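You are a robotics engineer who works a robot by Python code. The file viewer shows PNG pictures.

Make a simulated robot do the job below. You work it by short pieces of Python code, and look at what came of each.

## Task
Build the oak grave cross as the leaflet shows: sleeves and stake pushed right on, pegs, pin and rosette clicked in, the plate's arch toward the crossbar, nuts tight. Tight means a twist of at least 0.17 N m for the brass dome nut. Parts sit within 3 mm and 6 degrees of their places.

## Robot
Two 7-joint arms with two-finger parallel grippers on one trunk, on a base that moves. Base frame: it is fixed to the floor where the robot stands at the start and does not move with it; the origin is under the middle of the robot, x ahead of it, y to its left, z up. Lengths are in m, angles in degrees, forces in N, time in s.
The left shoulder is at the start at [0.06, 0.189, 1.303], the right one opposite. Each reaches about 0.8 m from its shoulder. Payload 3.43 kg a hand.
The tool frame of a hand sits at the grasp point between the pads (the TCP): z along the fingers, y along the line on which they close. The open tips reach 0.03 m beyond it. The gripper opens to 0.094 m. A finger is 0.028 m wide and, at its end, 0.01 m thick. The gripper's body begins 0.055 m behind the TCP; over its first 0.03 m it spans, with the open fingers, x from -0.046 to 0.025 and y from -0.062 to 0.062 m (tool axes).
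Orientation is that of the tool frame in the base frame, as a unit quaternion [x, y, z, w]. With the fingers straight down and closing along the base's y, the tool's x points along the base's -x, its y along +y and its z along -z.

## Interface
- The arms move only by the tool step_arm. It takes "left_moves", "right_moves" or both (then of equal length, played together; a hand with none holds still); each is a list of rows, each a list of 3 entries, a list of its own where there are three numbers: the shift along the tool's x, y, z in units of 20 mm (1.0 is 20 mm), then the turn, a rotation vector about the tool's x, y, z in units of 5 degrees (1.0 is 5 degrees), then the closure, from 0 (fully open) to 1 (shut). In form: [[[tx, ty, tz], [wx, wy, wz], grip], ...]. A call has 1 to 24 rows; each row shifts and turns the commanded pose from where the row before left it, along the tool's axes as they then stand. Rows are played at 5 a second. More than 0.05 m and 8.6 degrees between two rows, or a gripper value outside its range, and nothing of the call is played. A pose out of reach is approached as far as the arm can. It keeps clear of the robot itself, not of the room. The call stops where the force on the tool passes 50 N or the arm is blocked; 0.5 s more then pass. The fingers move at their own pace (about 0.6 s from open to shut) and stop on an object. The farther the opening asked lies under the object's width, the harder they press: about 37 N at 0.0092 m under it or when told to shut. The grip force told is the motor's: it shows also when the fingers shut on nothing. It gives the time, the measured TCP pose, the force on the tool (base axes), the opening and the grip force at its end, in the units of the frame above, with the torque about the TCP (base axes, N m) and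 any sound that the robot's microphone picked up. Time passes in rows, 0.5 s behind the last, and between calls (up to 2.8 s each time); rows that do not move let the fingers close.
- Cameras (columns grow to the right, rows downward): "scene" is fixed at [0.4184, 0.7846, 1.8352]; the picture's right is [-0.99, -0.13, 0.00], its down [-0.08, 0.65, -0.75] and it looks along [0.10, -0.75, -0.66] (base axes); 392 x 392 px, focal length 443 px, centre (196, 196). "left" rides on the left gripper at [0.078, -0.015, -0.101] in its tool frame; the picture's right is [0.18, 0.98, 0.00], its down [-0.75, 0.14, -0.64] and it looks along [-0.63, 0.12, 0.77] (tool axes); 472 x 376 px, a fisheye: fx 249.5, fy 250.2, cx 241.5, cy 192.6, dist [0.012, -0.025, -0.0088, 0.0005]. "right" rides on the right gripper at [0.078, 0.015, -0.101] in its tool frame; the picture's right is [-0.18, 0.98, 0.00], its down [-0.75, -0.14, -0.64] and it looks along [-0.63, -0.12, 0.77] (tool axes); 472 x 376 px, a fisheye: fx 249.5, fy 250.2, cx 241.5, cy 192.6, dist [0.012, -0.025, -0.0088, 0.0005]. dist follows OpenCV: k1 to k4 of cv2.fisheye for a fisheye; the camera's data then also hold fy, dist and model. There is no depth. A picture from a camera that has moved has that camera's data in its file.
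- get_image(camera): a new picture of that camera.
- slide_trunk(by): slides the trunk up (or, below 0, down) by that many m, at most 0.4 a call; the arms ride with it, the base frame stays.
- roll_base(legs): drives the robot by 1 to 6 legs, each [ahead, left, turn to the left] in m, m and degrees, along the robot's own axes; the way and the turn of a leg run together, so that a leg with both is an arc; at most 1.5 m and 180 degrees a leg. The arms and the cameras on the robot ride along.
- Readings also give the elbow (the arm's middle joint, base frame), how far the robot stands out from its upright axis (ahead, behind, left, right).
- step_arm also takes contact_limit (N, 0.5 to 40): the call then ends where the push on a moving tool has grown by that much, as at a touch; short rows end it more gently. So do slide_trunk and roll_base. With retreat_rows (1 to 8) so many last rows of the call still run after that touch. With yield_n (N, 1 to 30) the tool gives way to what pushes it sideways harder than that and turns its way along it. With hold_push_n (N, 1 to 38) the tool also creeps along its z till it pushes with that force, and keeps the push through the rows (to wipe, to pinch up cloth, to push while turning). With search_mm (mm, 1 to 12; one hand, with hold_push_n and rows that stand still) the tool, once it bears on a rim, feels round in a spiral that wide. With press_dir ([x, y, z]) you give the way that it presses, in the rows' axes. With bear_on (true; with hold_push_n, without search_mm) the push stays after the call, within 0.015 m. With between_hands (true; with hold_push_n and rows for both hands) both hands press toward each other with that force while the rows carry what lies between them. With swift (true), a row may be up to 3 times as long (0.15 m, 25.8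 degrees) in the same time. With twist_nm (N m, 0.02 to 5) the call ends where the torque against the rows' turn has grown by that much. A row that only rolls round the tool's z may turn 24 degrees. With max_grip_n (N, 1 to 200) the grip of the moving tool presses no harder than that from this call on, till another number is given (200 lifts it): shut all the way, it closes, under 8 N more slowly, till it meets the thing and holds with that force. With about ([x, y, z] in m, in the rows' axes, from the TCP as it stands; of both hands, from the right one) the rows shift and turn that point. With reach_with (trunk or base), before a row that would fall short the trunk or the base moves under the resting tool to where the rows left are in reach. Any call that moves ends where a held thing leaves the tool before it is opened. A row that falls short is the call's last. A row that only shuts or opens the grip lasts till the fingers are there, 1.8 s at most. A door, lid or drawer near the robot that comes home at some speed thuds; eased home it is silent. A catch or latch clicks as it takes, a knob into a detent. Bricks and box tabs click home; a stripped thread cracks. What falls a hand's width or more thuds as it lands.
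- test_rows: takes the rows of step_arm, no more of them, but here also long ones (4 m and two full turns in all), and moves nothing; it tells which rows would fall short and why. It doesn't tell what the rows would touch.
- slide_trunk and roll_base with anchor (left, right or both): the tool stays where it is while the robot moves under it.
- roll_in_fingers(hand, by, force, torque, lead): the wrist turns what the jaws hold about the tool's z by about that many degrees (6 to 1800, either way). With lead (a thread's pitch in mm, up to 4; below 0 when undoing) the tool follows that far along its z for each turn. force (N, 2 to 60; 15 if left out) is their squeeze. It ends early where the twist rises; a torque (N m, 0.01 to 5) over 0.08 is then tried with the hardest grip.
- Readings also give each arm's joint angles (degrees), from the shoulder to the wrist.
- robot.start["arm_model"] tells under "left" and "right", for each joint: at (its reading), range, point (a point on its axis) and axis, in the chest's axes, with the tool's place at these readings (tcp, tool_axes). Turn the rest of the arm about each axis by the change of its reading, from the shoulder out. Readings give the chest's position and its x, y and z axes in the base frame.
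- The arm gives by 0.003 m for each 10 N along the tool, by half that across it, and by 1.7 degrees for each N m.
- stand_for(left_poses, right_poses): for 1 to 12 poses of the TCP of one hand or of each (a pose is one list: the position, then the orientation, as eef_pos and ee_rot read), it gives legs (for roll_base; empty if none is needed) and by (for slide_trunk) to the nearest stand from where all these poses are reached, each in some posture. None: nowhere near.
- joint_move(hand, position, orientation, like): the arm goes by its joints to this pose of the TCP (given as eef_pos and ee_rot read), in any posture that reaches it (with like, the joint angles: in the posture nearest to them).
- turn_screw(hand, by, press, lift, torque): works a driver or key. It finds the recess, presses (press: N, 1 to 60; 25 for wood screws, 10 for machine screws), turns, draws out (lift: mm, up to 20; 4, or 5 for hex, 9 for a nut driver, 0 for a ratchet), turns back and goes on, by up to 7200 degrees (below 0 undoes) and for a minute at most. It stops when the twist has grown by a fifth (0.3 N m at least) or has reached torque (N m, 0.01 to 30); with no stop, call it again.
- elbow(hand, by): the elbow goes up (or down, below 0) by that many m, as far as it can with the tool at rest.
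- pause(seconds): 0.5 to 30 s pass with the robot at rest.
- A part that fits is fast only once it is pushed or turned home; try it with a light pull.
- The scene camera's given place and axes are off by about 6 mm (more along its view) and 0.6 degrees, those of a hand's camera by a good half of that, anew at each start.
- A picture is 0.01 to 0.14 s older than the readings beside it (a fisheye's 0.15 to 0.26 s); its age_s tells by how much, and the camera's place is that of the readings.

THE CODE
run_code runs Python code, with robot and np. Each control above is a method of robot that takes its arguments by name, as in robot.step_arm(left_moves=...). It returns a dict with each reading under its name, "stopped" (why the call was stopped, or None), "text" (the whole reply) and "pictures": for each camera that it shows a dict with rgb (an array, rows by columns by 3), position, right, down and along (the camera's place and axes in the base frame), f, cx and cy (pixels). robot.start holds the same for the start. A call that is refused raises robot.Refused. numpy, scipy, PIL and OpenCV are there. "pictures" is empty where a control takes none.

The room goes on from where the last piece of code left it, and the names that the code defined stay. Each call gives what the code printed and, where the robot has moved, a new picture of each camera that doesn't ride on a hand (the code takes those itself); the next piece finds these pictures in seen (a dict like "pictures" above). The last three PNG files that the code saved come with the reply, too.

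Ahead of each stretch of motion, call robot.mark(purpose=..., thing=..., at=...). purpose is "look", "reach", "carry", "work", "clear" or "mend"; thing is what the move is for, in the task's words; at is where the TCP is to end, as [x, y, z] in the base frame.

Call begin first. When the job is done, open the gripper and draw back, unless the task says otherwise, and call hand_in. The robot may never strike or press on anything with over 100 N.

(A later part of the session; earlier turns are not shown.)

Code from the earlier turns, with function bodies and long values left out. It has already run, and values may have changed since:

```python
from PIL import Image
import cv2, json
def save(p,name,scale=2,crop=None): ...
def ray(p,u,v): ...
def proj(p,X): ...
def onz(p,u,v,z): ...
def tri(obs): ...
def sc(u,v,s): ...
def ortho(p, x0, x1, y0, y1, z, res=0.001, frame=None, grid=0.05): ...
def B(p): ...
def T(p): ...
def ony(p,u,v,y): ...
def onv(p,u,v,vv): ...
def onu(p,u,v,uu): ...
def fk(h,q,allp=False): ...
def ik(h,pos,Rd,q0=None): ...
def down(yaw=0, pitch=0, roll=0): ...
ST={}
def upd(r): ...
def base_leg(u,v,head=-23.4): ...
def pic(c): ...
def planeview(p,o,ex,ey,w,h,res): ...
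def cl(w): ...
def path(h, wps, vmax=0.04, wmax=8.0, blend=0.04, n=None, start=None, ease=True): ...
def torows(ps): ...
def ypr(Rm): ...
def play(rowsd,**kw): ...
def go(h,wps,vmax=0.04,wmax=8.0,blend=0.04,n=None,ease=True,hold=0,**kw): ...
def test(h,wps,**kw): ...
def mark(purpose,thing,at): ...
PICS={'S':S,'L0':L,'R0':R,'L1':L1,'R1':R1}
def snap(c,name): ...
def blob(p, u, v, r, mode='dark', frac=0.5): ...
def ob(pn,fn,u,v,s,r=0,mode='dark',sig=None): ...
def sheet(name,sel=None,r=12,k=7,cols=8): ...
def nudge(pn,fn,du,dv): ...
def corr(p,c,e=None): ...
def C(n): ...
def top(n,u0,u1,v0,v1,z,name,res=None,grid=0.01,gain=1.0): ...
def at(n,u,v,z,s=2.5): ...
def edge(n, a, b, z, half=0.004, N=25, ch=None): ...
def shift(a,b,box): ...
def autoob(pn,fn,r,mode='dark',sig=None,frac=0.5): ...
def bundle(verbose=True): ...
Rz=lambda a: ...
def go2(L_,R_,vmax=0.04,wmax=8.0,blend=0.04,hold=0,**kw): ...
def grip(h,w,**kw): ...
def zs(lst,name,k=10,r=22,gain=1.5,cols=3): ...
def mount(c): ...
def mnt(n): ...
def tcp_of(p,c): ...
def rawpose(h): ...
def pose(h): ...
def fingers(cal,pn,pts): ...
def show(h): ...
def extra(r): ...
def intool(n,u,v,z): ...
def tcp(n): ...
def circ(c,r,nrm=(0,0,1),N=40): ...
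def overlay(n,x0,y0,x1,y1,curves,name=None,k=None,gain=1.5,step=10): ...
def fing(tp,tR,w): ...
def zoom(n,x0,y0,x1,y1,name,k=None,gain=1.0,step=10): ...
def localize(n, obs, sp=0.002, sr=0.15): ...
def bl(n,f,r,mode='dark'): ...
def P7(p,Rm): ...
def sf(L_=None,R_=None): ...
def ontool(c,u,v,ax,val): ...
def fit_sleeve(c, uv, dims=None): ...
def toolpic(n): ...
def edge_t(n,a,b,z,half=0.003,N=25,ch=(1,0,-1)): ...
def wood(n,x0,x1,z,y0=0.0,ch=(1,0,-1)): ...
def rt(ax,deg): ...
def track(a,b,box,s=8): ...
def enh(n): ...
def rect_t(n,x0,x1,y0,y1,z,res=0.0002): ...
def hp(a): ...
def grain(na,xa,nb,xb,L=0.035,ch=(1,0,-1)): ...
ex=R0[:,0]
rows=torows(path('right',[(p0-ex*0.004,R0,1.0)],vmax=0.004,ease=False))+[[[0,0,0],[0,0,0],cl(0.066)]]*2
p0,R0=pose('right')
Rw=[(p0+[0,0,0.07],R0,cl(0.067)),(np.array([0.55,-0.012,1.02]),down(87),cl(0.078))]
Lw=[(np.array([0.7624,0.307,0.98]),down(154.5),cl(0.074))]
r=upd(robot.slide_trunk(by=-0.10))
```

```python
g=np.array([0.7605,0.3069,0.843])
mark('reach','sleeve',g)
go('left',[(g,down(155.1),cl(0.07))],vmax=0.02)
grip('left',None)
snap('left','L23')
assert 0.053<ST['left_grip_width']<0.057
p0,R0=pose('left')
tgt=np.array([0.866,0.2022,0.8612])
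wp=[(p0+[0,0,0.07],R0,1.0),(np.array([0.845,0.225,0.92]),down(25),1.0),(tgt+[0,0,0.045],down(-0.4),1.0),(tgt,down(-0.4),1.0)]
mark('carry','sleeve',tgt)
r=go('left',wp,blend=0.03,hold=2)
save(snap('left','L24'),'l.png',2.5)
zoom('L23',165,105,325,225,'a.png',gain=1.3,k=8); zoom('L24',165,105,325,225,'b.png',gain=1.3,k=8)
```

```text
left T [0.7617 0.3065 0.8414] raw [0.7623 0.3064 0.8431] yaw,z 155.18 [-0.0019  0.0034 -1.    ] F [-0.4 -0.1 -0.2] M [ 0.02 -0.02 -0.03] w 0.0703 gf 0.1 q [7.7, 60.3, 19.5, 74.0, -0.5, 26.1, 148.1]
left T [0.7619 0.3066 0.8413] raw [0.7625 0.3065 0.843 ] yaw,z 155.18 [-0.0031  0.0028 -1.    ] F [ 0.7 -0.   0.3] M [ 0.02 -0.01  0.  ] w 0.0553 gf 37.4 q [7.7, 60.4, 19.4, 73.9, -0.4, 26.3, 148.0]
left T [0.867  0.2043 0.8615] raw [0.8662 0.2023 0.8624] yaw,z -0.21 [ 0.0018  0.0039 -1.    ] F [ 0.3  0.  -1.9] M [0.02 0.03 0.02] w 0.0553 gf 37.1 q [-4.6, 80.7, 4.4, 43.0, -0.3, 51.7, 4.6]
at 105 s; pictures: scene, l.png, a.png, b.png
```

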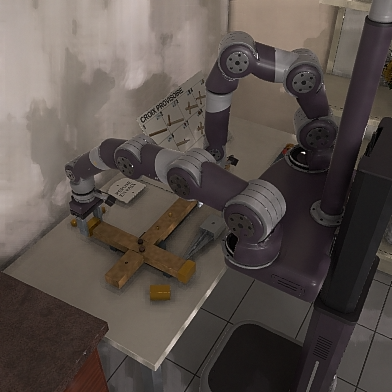

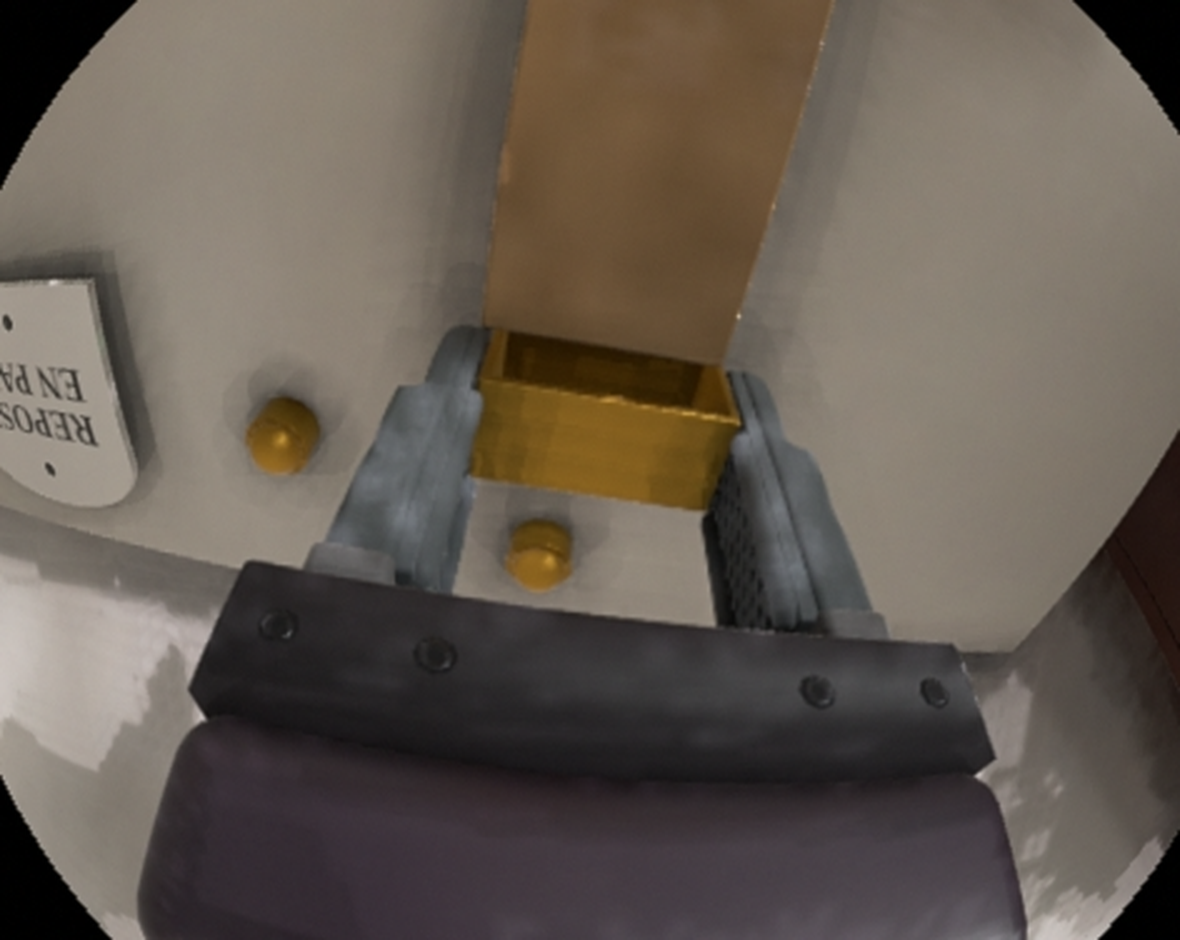

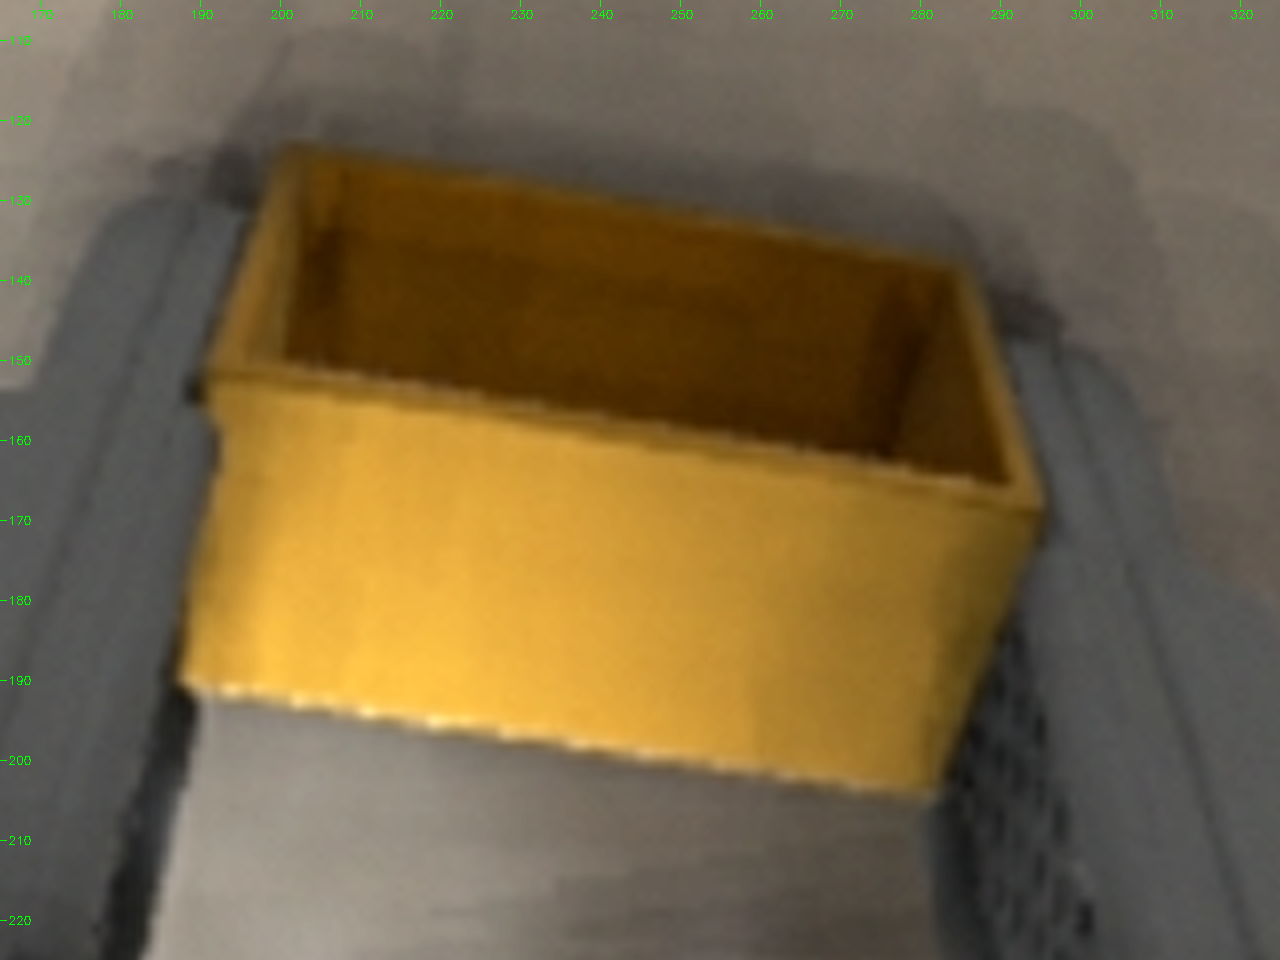

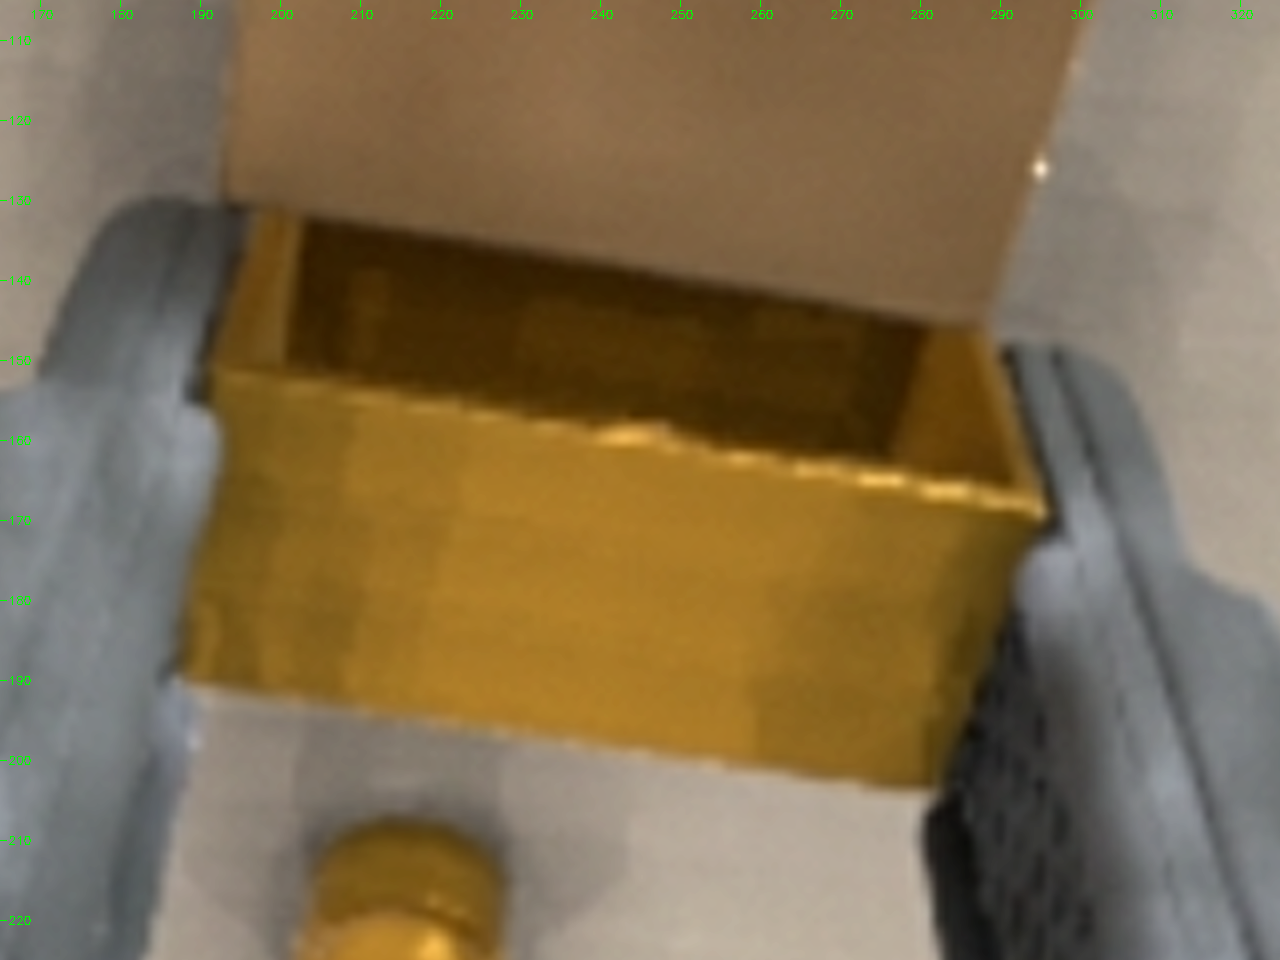

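```python
xs=fit_sleeve('left',np.array([[190.3,152.3],[296,169.5],[282.5,204.5],[187,190.3],[200.3,122.5],[285.5,138.3]]))
z,y,a=wood('L24',0.03,0.078,0.009)
print('end',intool('L24',240,137.8,z),intool('L24',193,130,z),intool('L24',288.5,145.8,z))
print('wood top should be at',xs[2]-0.015)
```

```text
centre [ 0.0013 -0.0004  0.024 ] rot [-0.0094 -0.4642  0.3152] H,D [0.0366 0.0251] res [-0.1 -0.1 -0.1  0.1 -0.1 -0.1  0.2  0.1 -0.   0.4  0.3 -0.4]
top z 0.0003  y at x0 -0.0022  angle about tool z -0.23  widths 0.0504 0.0493 0.06 1.24
end [ 0.0291 -0.0054  0.0003] [ 0.0294 -0.027   0.0003] [0.0295 0.0176 0.0003]
wood top should be at 0.008979419475512708
at 105 s; pictures: none, as the robot has not moved
```

```python
z,y,a=wood('L24',0.03,0.078,0.012,y0=-0.003)
print('end',intool('L24',240,137.8,z),intool('L24',193,130,z),intool('L24',288.5,145.8,z))
Image.fromarray(rect_t('L24',0.0,0.085,-0.04,0.04,z,0.0001)).save('a.png')
print(wood('L7',0.03,0.078,0.008), wood('L6',0.03,0.078,0.008))
```

```text
top z 0.0112  y at x0 -0.0038  angle about tool z 0.44  widths 0.0500 0.0499 0.06 0.04
end [ 0.0235 -0.0044  0.0112] [ 0.0239 -0.0283  0.0112] [0.024  0.0211 0.0112]
top z 0.0061  y at x0 -0.0005  angle about tool z 0.20  widths 0.0502 0.0513 0.08 0.8
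top z 0.0081  y at x0 -0.0002  angle about tool z 0.04  widths 0.0498 0.0502 0.11 0.07
(np.float64(0.006054990843347111), np.float64(-0.0005271415820940605), np.float64(0.20404078726953573)) (np.float64(0.008148731769172815), np.float64(-0.000164786873110832), np.float64(0.035258936787987506))
at 105 s; pictures: a.png
```

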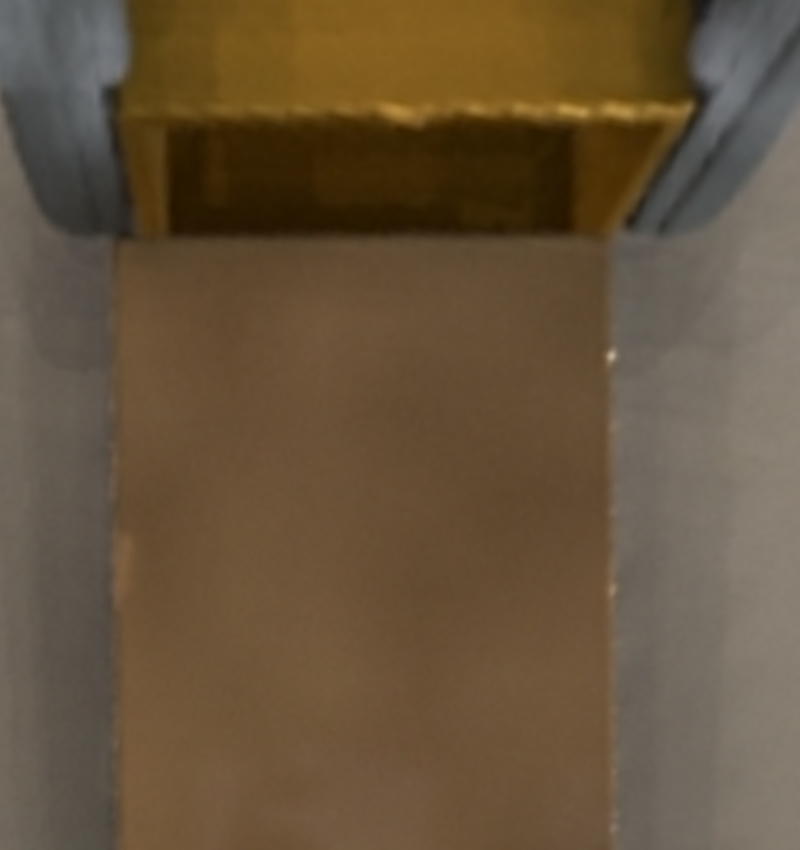

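```python
p0,R0=pose('left'); yaw0=ypr(R0)[0]
Rn=down(yaw0-0.3)
b=p0+R0@np.array([0,-0.0034,0.0018]); ex=Rn[:,0]
mark('work','sleeve',b+ex*0.035)
r=go('left',[(b+ex*0.004,Rn,1.0),(b+ex*0.035,Rn,1.0)],vmax=0.003,blend=0.001,ease=False,contact_limit=6)
tr=(pose('left')[0]-p0)@ex; print('travel',tr)
snap('left','L25')
if tr>0.03:
    p1,R1_=pose('left')
    r=go('left',[(p1+ex*0.012,R1_,1.0)],vmax=0.002,ease=False,contact_limit=24)
    print('travel',(pose('left')[0]-p0)@ex)
    snap('left','L26')
    for nb in ('L25','L26'): print(track('L25',nb,(215,20,290,120)),track('L25',nb,(95,150,135,195)))
    save(PICS['L26'],'l.png',2.5)
```

```text
left T [0.8328 0.1997 0.8605] raw [0.8339 0.1995 0.8618] yaw,z -0.43 [-0.0011 -0.0033 -1.    ] F [2.7 0.5 0.7] M [ 0.06 -0.11  0.02] w 0.0553 gf 37.1 q [-5.1, 70.4, 11.7, 55.7, 0.2, 42.2, 4.4]
travel 0.034077833449907065
left T [0.8304 0.2011 0.8612] raw [0.8287 0.1998 0.8613] yaw,z -0.4 [ 0.0144 -0.0016 -0.9999] F [23.6  0.6 -2.1] M [ 0.09 -0.2   0.16] w 0.0553 gf 37.1 q [-5.2, 67.5, 13.5, 58.9, 0.1, 39.0, 4.7]
travel 0.03650331953698987
(0.0, 0.0, 0.999) (0.0, 0.0, 1.0)
(0.0, 2.25, 0.972) (0.5, 1.0, 0.998)
at 110 s; pictures: scene, l.png
```

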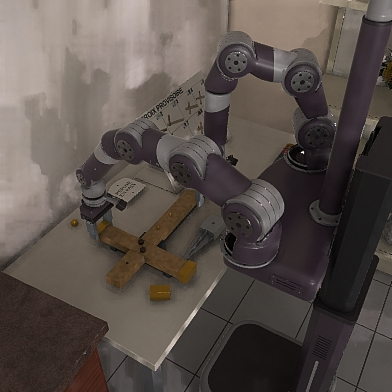

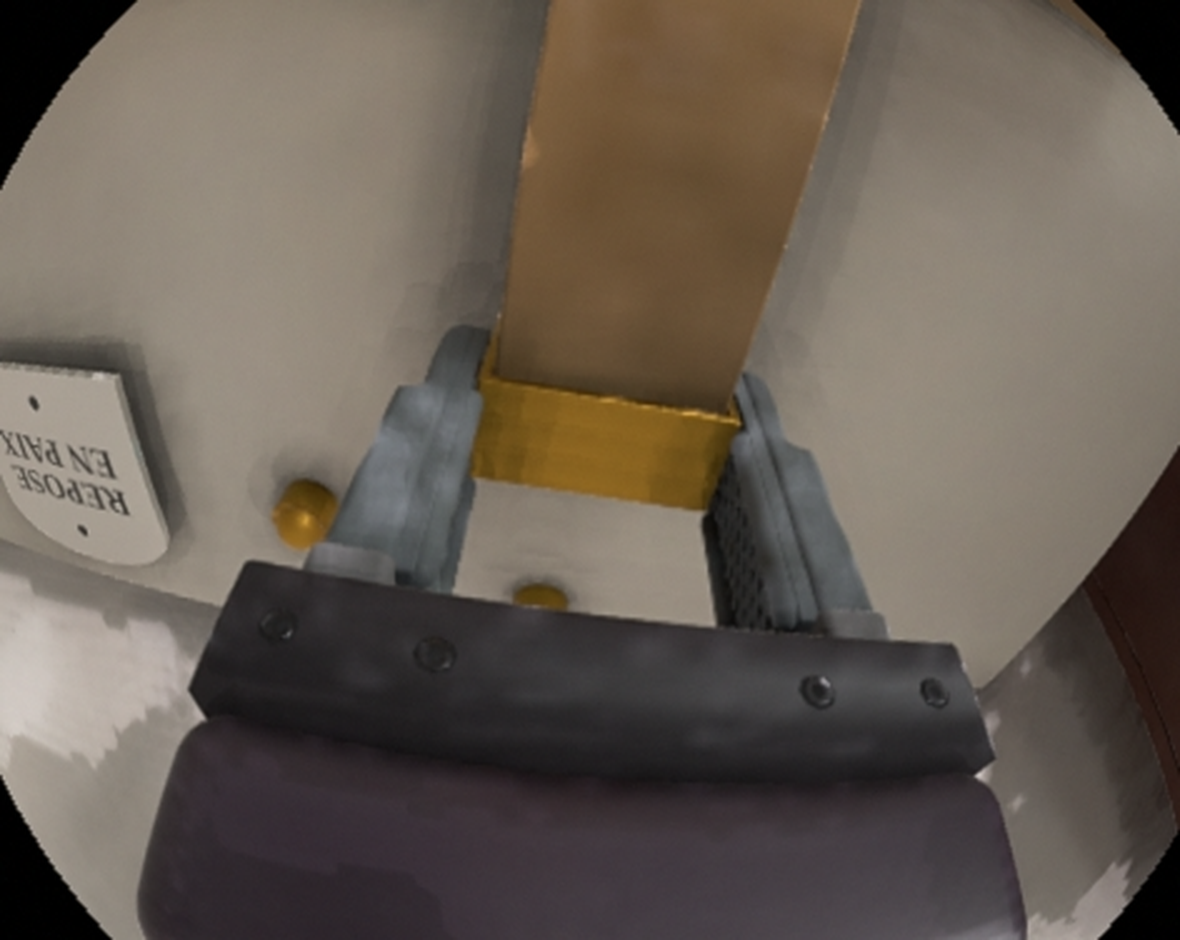

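```python
def grain(na,xa,nb,L=0.022,ya=0,za=0.009,yb=0,zb=0.009):
    za,ya,_=wood(na,0.03,0.078,za,y0=ya); zb,yb,_=wood(nb,0.03,0.078,zb,y0=yb)
    A=hp(rect_t(na,xa-0.01,xa+L+0.01,ya-0.022,ya+0.022,za))[50:-50,10:-10]; Bb=hp(rect_t(nb,0.012,0.082,yb-0.022,yb+0.022,zb))[:,10:-10]
    m=cv2.matchTemplate(Bb,A,cv2.TM_CCOEFF_NORMED)[:,0]; i=int(np.argmax(m)); print(na,nb,'moved',round(0.012+i*0.0002-xa,4),'score',m[i]); return 0.012+i*0.0002-xa
grain('L24',0.054,'L26',ya=-0.0038,za=0.011)
p0,R0=pose('left'); ex=R0[:,0]; ex=np.array([ex[0],ex[1],0]); ex/=np.linalg.norm(ex)
mark('work','sleeve',p0-ex*0.002)
r=go('left',[(p0-ex*0.014,R0,1.0)],vmax=0.004,ease=False,hold=2)
print(T(ST['left_mean force']))
snap('left','L27'); grain('L24',0.054,'L27',ya=-0.0038,za=0.011)
print(track('L26','L27',(215,20,290,120)),track('L26','L27',(2,140,50,200)))
```

```text
top z 0.0112  y at x0 -0.0038  angle about tool z 0.46  widths 0.0501 0.0499 0.05 0.04
top z 0.0095  y at x0 0.0001  angle about tool z 0.36  widths 0.0498 0.0502 0.09 0.05
L24 L26 moved -0.0334 score 0.65191823
left T [0.8333 0.1998 0.8607] raw [0.8341 0.1988 0.8606] yaw,z -0.56 [-0.0041 -0.0023 -1.    ] F [0.1 0.  1.2] M [ 0.02 -0.04 -0.03] w 0.0553 gf 36.6 q [-5.0, 70.9, 11.4, 55.0, 0.2, 42.9, 4.3]
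[-0.3638  0.3874  1.77  ]
top z 0.0112  y at x0 -0.0038  angle about tool z 0.46  widths 0.0501 0.0499 0.05 0.04
top z 0.0101  y at x0 0.0000  angle about tool z -0.09  widths 0.0499 0.0501 0.07 0.06
L24 L27 moved -0.0334 score 0.5847264
(-0.25, -3.25, 0.968) (-1.5, 0.5, 0.992)
at 111 s; pictures: scene
```

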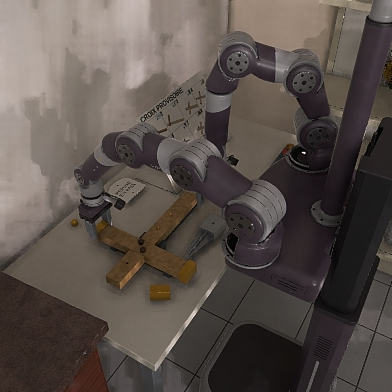

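```python
p0,R0=pose('left')
r=go('left',[(p0-ex*0.003,R0,1.0)],vmax=0.003,ease=False,hold=2)
print(T(ST['left_mean force']))
snap('left','L28'); grain('L24',0.054,'L28',ya=-0.0038,za=0.011)
print(track('L27','L28',(215,20,290,120)),track('L27','L28',(2,140,50,200)))
```

```text
left T [0.8352 0.2008 0.8611] raw [0.8359 0.1999 0.8599] yaw,z -0.51 [-0.0044 -0.004  -1.    ] F [-1.1  0.4  0.2] M [ 0.01  0.02 -0.01] w 0.0553 gf 37.2 q [-5.0, 71.7, 10.9, 54.0, 0.2, 43.7, 4.3]
[-0.6353 -0.0679  1.36  ]
top z 0.0112  y at x0 -0.0038  angle about tool z 0.46  widths 0.0501 0.0499 0.05 0.04
top z 0.0100  y at x0 0.0002  angle about tool z -0.09  widths 0.0500 0.0500 0.06 0.04
L24 L28 moved -0.0284 score 0.6419359
(2.25, -7.0, 0.955) (-1.0, -3.0, 0.989)
at 112 s; pictures: scene
```

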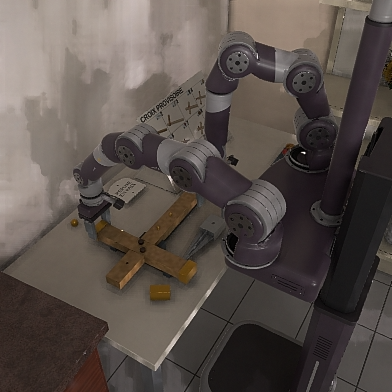

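```python
p0,R0=pose('left')
mark('work','sleeve',p0+ex*0.005)
r=go('left',[(p0+ex*0.009,R0,1.0)],vmax=0.003,ease=False,hold=1)
snap('left','L29'); m=grain('L24',0.054,'L29',ya=-0.0038,za=0.011)
if T(ST['left_wrist_force'])[0]>3:
    p0,R0=pose('left')
    mark('clear','sleeve',p0+[0,0,0.06])
    play({'left':[[[0,0,0],[0,0,0],cl(0.066)]]*2})
    snap('left','L30')
```

```text
left T [0.8302 0.2006 0.8609] raw [0.8296 0.2    0.8602] yaw,z -0.41 [ 0.0021 -0.0016 -1.    ] F [ 4.3 -0.2  1.8] M [-0.02 -0.04  0.09] w 0.0553 gf 36.6 q [-5.1, 69.4, 12.5, 56.7, 0.2, 41.2, 4.5]
top z 0.0112  y at x0 -0.0038  angle about tool z 0.46  widths 0.0501 0.0499 0.05 0.04
top z 0.0099  y at x0 -0.0000  angle about tool z -0.01  widths 0.0499 0.0501 0.04 0.03
L24 L29 moved -0.0334 score 0.6433141
left T [0.8304 0.2009 0.8614] raw [0.8298 0.2002 0.8606] yaw,z -0.33 [ 0.0017 -0.0024 -1.    ] F [0.2 0.4 0.6] M [-0.01  0.01 -0.02] w 0.0665 gf 0.0 q [-5.1, 69.6, 12.3, 56.4, 0.2, 41.5, 4.5]
at 114 s; pictures: scene
```

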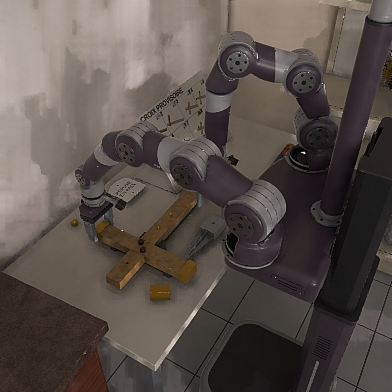

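```python
p0,R0=pose('left')
g=np.array([0.547,0.2905,0.843])
wp=[(p0+[0,0,0.07],R0,cl(0.067)),(g+[0.02,-0.005,0.09],down(115),cl(0.072)),(g+[0,0,0.045],down(121.5),cl(0.072))]
test('left',wp)
mark('reach','sleeve',g)
r=go('left',wp,hold=2)
save(snap('left','L31'),'l.png',2.5)
top('L31',0.49,0.60,0.235,0.345,0.835,'a.png',res=0.00011,grid=0.005)
```

```text
every row is in reach
left T [0.5425 0.2915 0.8866] raw [0.5445 0.2914 0.887 ] yaw,z 121.33 [-0.0043 -0.0004 -1.    ] F [ 0.1 -0.6  0.7] M [ 0.    0.   -0.01] w 0.0714 gf 0.1 q [11.0, 25.1, 45.1, 115.9, -0.3, -5.9, 110.6]
at 119 s; pictures: scene, l.png, a.png
```

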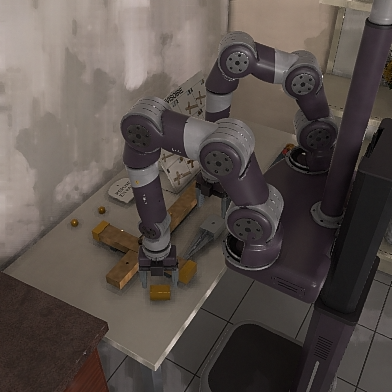

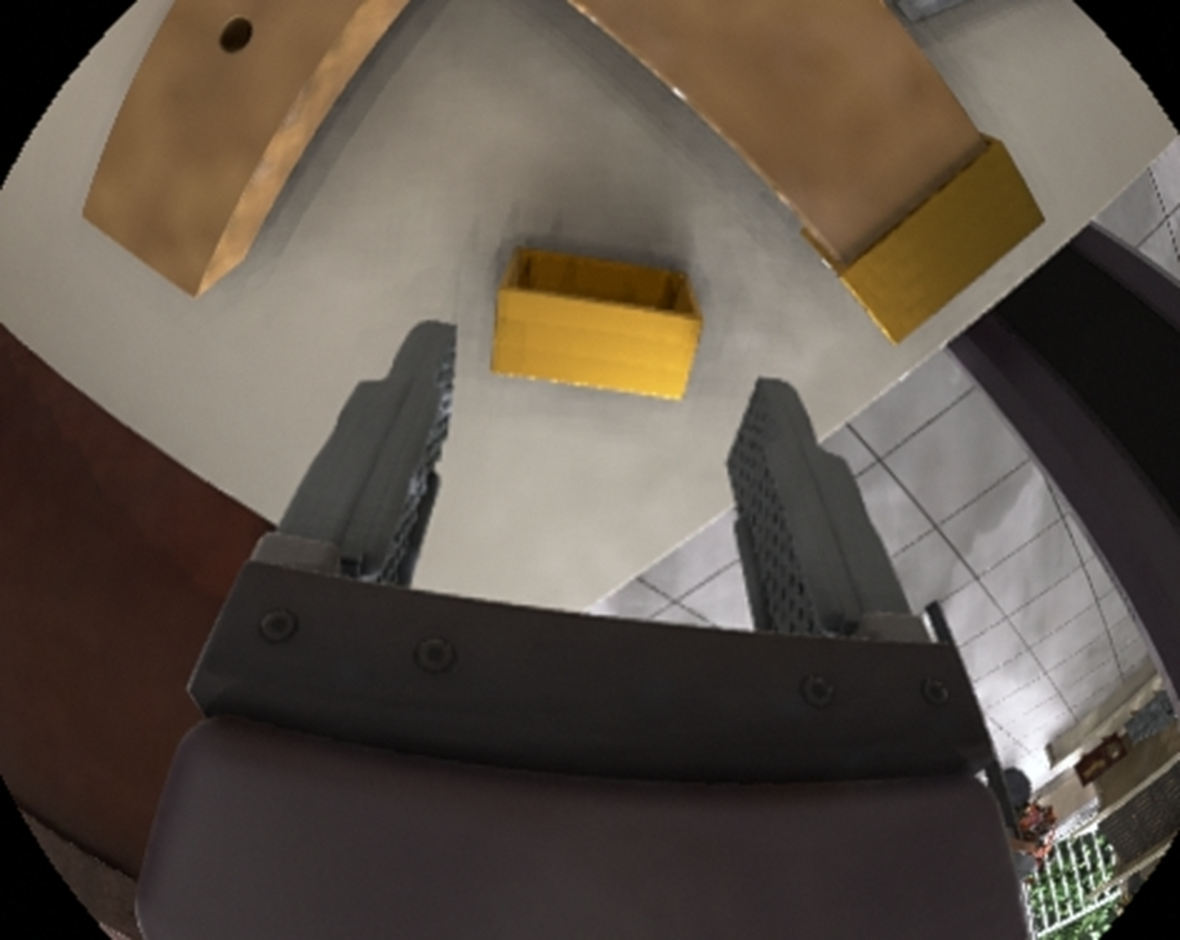

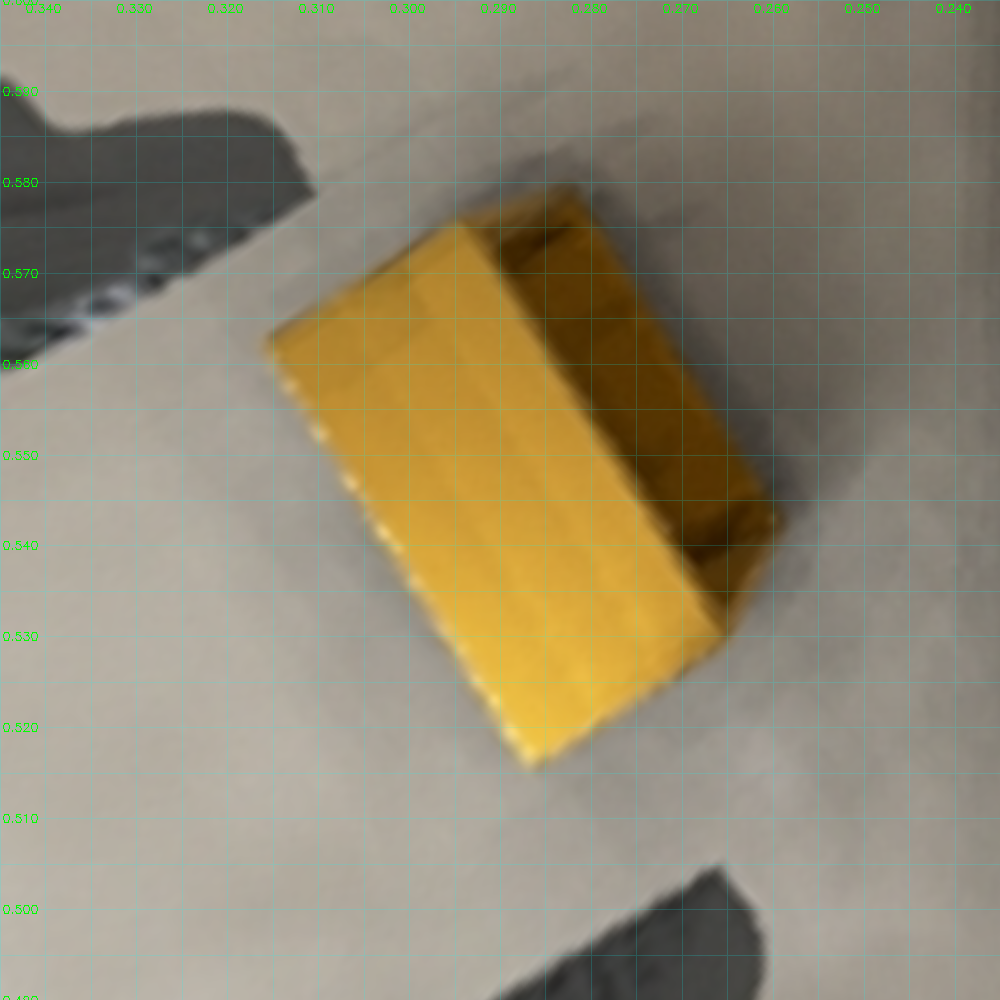

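```python
print('head corners',at('L31',84,215,0.8514),at('L31',196,296,0.8514),'near sleeve',at('L31',897,344,0.854),at('L31',1045,218,0.854),at('L31',838,273,0.854),at('L31',1001,141,0.854))
g=np.array([0.5456,0.2905,0.843])
mark('reach','sleeve',g)
go('left',[(g,down(122.1),cl(0.07))],vmax=0.02)
grip('left',None)
snap('left','L32')
assert 0.053<ST['left_grip_width']<0.057
p0,R0=pose('left')
tgt=np.array([0.6715,0.367,0.8608])
wp=[(p0+[0,0.005,0.035],R0,1.0),(tgt+[-0.04,0.008,0.018],down(91),1.0),(tgt,down(89.6),1.0)]
mark('carry','sleeve',tgt)
r=go('left',wp,vmax=0.025,blend=0.03,hold=2)
save(snap('left','L33'),'l.png',2.5)
zoom('L32',165,105,325,225,'a.png',gain=1.3,k=8)
z,y,a=wood('L33',0.03,0.078,0.009)
```

```text
head corners [0.6924 0.3392 0.8514] [0.6445 0.3392 0.8514] near sleeve [0.497 0.229 0.854] [0.4972 0.1743 0.854 ] [0.5239 0.2292 0.854 ] [0.5224 0.1746 0.854 ]
left T [0.5465 0.2913 0.8433] raw [0.5478 0.2888 0.8424] yaw,z 121.98 [-0.0026  0.0029 -1.    ] F [ 0.3 -0.7 -0.2] M [-0.01 -0.   -0.01] w 0.0706 gf 0.1 q [10.5, 33.7, 47.7, 108.6, 0.9, -10.2, 110.7]
left T [0.5464 0.2911 0.8434] raw [0.5477 0.2887 0.8425] yaw,z 121.97 [-0.0046  0.0021 -1.    ] F [ 0.  -0.3  0.1] M [-0.01 -0.02  0.03] w 0.0554 gf 36.5 q [10.5, 33.8, 47.7, 108.6, 0.7, -10.0, 110.8]
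left T [0.6732 0.3673 0.8617] raw [0.6725 0.3661 0.8617] yaw,z 89.87 [ 0.0025 -0.0029 -1.    ] F [-0.1 -0.5 -0.7] M [ 0.02 -0.05  0.01] w 0.0554 gf 37.3 q [18.7, 50.5, 20.8, 96.1, 1.3, 12.3, 69.9]
top z 0.0103  y at x0 0.0015  angle about tool z 0.08  widths 0.0500 0.0500 0.08 0.04
at 124 s; pictures: scene, l.png, a.png
```

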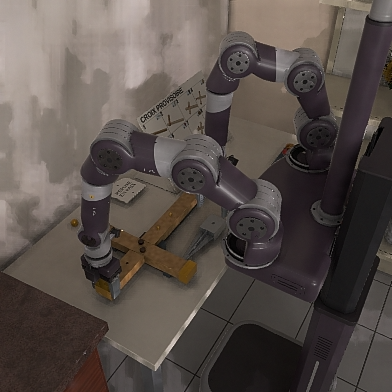

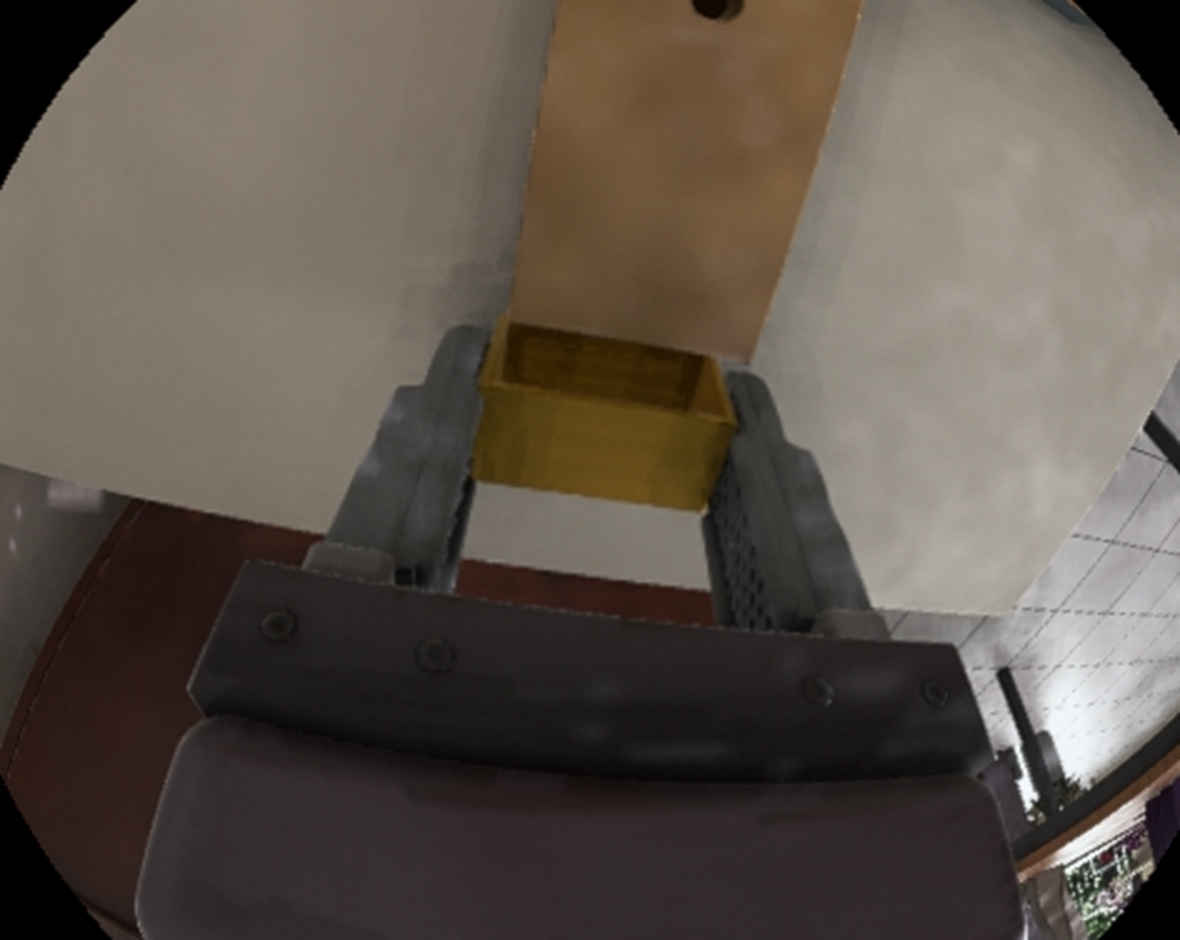

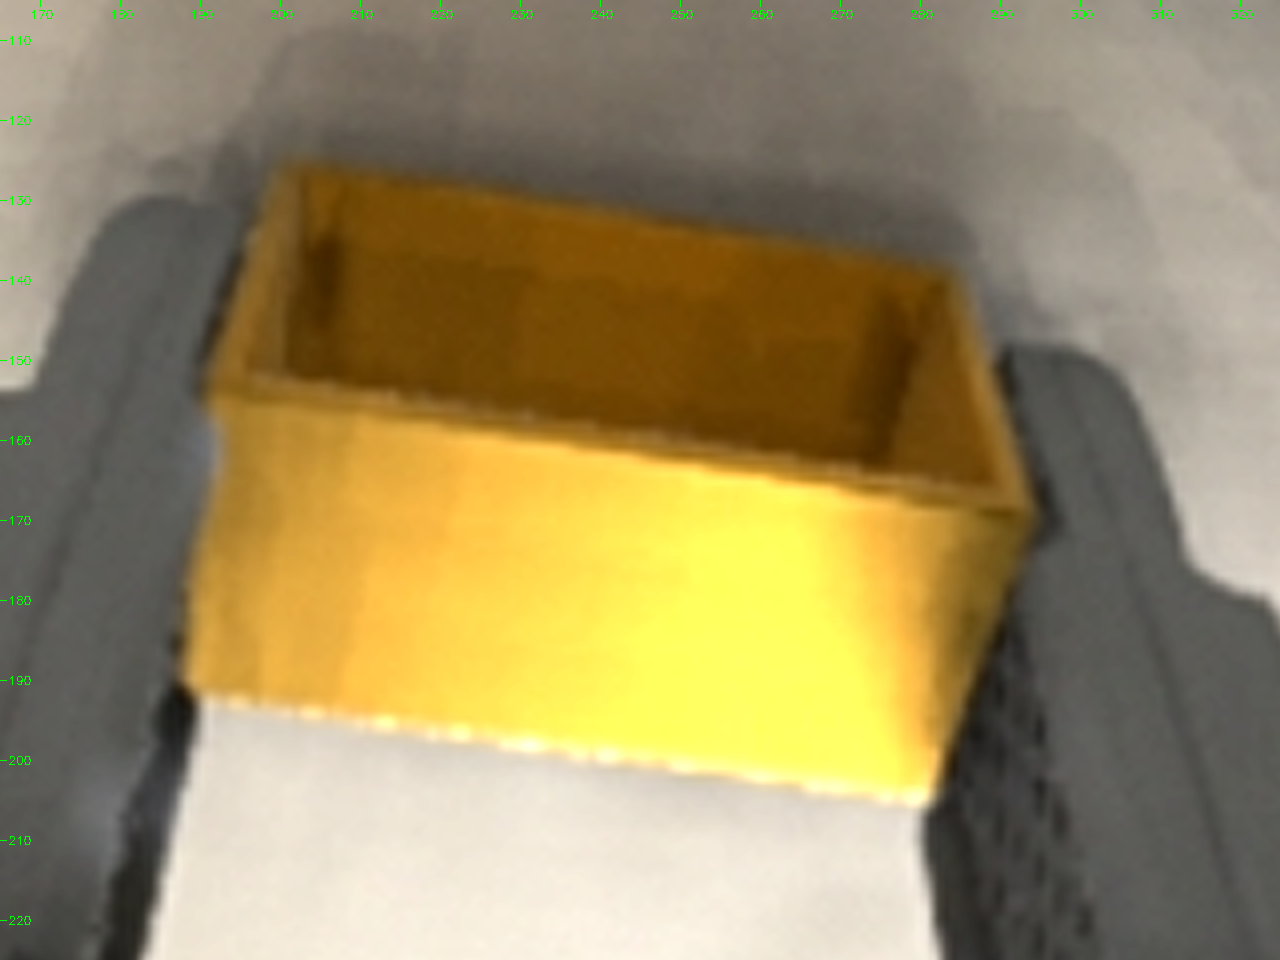

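```python
xs=fit_sleeve('left',np.array([[190.3,154],[294.7,170],[281.3,205.8],[187.5,191.5],[200,124.7],[284.8,139]]))
e=intool('L33',*sc(630,341,2.5),z); print('end',e,'wood top',z,'should be',xs[2]-0.015)
p0,R0=pose('left'); yaw0=ypr(R0)[0]
Rn=down(yaw0-0.1)
dz=z-(xs[2]-0.015)-0.0003
home=e[0]-(xs[0]-0.0125+0.0015); print('dz',dz,'home',home)
b=p0+R0@np.array([0,y-xs[1],dz]); ex=Rn[:,0]
mark('work','sleeve',b+ex*home)
r=go('left',[(b+ex*0.005,Rn,1.0),(b+ex*(home+0.0025),Rn,1.0)],vmax=0.003,blend=0.001,ease=False,contact_limit=5)
tr=(pose('left')[0]-p0)@ex; print('travel',tr)
save(snap('left','L34'),'l.png',2.5)
def holet(n,guess,zz,r=16):
    u,v=proj(toolpic(n),np.array(guess)); uu,vv=blob(PICS[n],u,v,r); return intool(n,uu,vv,zz)
z2,y2,a2=wood('L34',0.02,0.045,0.01)
print('rosette hole',holet('L34',[0.056,0,z2],z2),'sleeve back',xs[0]-0.0125)
```

```text
centre [-0.0005 -0.0004  0.0251] rot [ 0.0121 -0.3505  0.0078] H,D [0.0361 0.0256] res [-0.1 -0.3 -0.1  0.3 -0.  -0.5 -0.   0.5  0.1 -0.   0.1  0.1]
end [0.0261 0.0011 0.0103] wood top 0.01028804141486761 should be 0.010070105186382447
dz -8.206377151483672e-05 home 0.03758261555627321
>> stopped in row 14 (left hand): the force on the tool changed by as much as was asked; the commanded pose now lies on the row's line, as far along as the tool got | stopped in row 14 (left hand): the force on the tool changed by as much as was asked; the commanded pose now lies on the row's line, as far along as the tool got
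left T [0.6696 0.3305 0.8637] raw [0.6698 0.3283 0.8623] yaw,z 89.37 [-0.0001 -0.0024 -1.    ] F [ 1.1 -0.8  0.9] M [-0.    0.09  0.03] w 0.0554 gf 36.9 q [13.3, 49.0, 22.2, 98.4, 1.5, 10.4, 74.6]
travel 0.03679043154173135
top z 0.0112  y at x0 -0.0007  angle about tool z -0.36  widths 0.0500 0.0500 0.12 0.07
rosette hole [ 0.0572 -0.0008  0.0112] sleeve back -0.013015775542630998
at 127 s; pictures: scene, l.png
```

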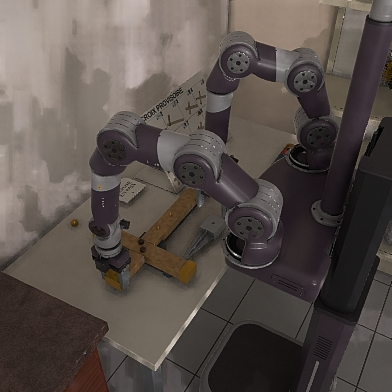

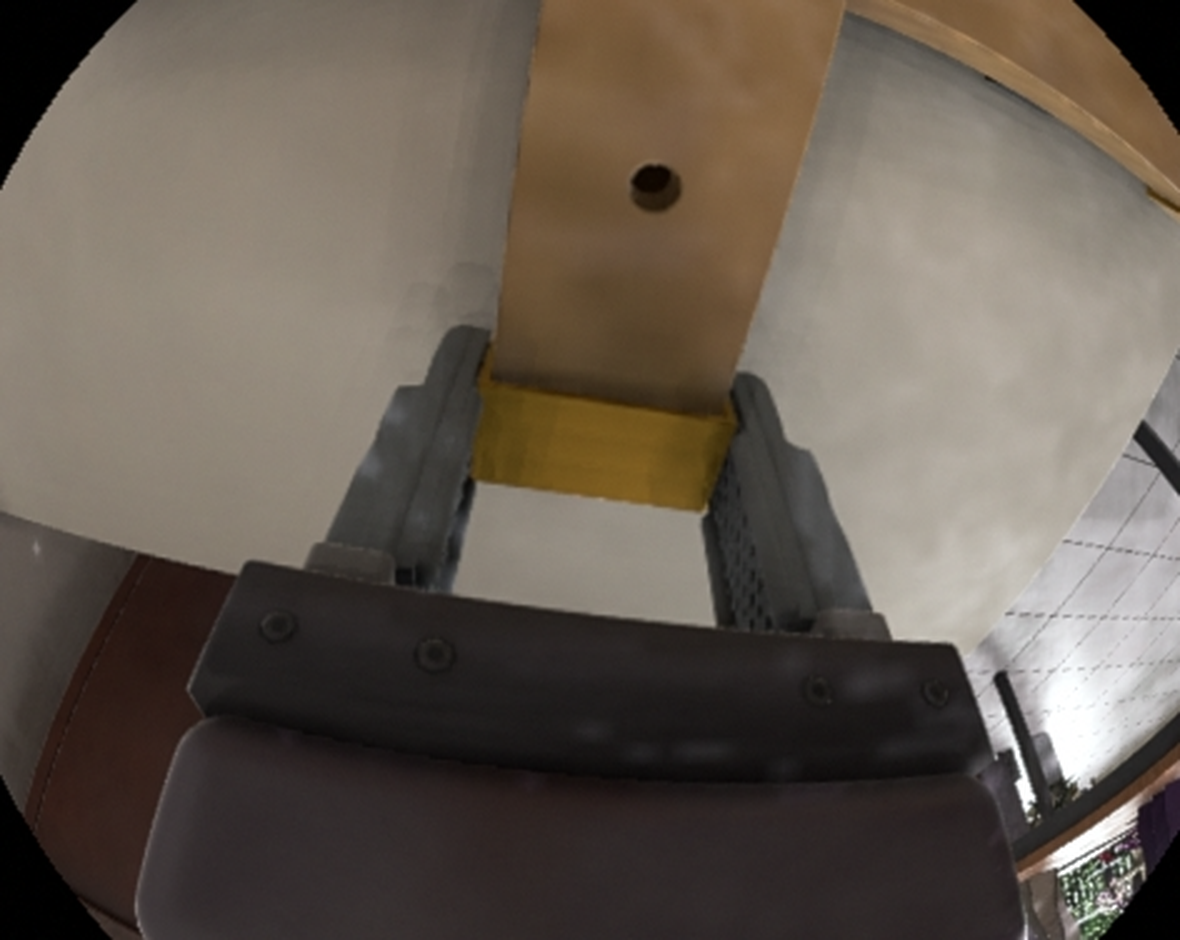

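```python
p0,R0=pose('left')
r=go('left',[(p0+ex*0.0045+[0,0,-0.0007],R0,1.0)],vmax=0.0015,ease=False,hold=1)
snap('left','L35'); z2,y2,a2=wood('L35',0.02,0.045,0.01)
Image.fromarray(np.hstack([rect_t(n,0.0,0.08,-0.035,0.035,zz,0.0001) for n,zz in(('L34',0.0112),('L35',z2))])).save('a.png')
print('rosette hole',holet('L35',[0.056,0,z2],z2))
```

```text
left T [0.6695 0.3283 0.8622] raw [0.6712 0.3273 0.862 ] yaw,z 89.48 [ 0.0015  0.0037 -1.    ] F [-0.6  7.8  3.7] M [ 0.28  0.14 -0.04] w 0.0554 gf 37.3 q [12.7, 49.0, 22.1, 98.4, -0.6, 10.2, 77.4]
top z 0.0109  y at x0 -0.0007  angle about tool z 0.58  widths 0.0500 0.0498 0.21 0.07
rosette hole [ 0.0567 -0.0002  0.0109]
at 128 s; pictures: scene, a.png
```

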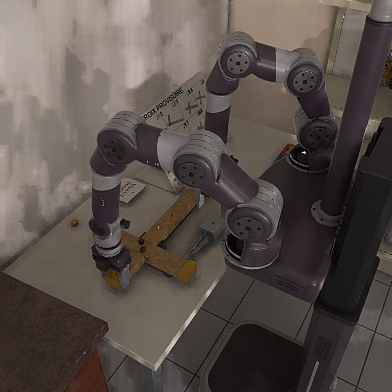

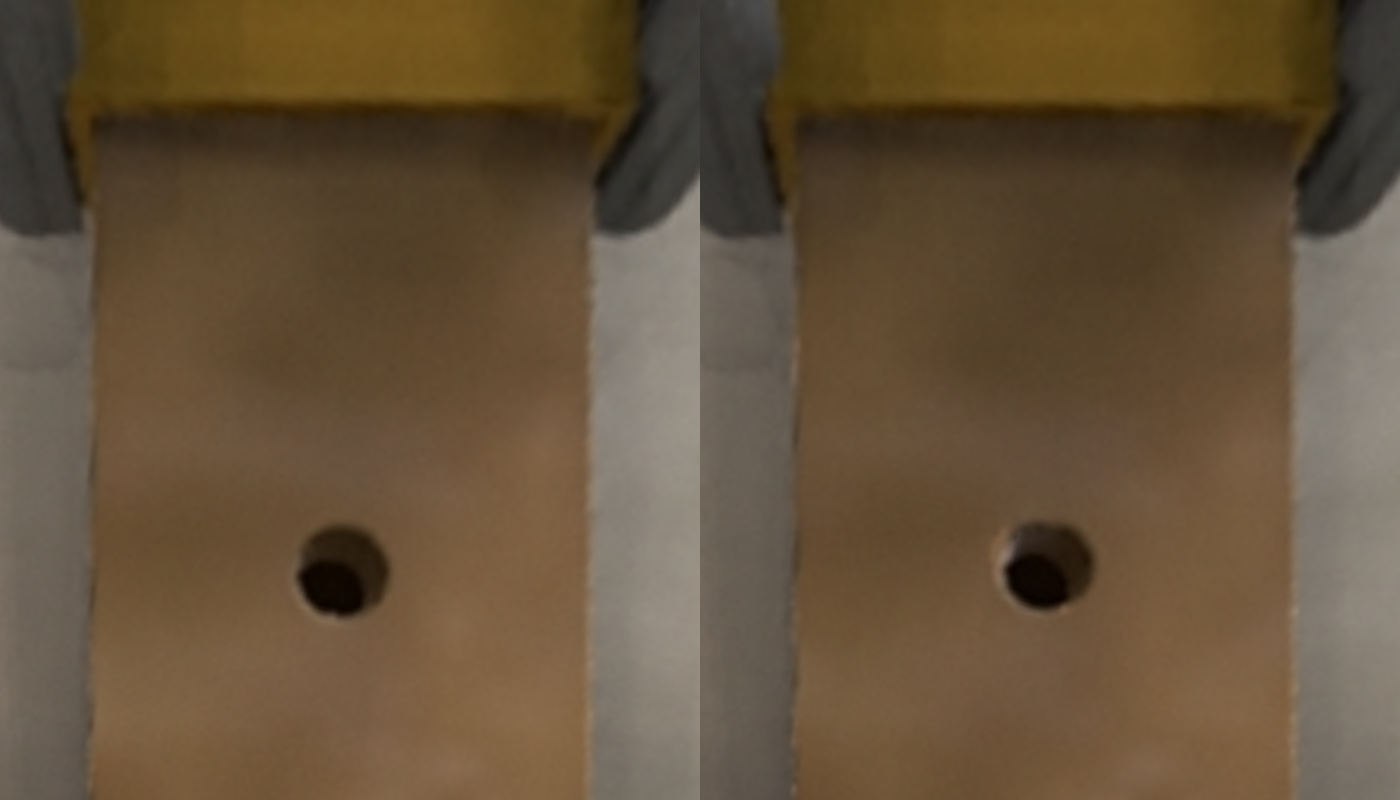

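```python
p0,R0=pose('left')
r=go('left',[(p0-ex*0.002+[0,0,0.0012],R0,1.0)],vmax=0.003,ease=False)
snap('right','R30')
top('R30',0.49,0.61,-0.06,0.06,0.8355,'a.png',res=0.00012,grid=0.005)
print(tcp('R30')[0])
print('foot',[at('R19',u,v,0.8514) for u,v in [(35,392),(38,472),(97,477)]])
```

```text
left T [0.6692 0.3283 0.8622] raw [0.671  0.3273 0.8621] yaw,z 89.48 [ 0.0016  0.0023 -1.    ] F [2.1 1.5 0.2] M [0.07 0.01 0.04] w 0.0554 gf 36.9 q [12.9, 48.9, 22.2, 98.5, 0.1, 10.2, 76.5]
[ 0.5514 -0.0122  0.9207]
foot [array([ 0.6447, -0.3209,  0.8514]), array([ 0.6888, -0.3217,  0.8514]), array([ 0.6688, -0.2871,  0.8514])]
at 129 s; pictures: scene, a.png
```

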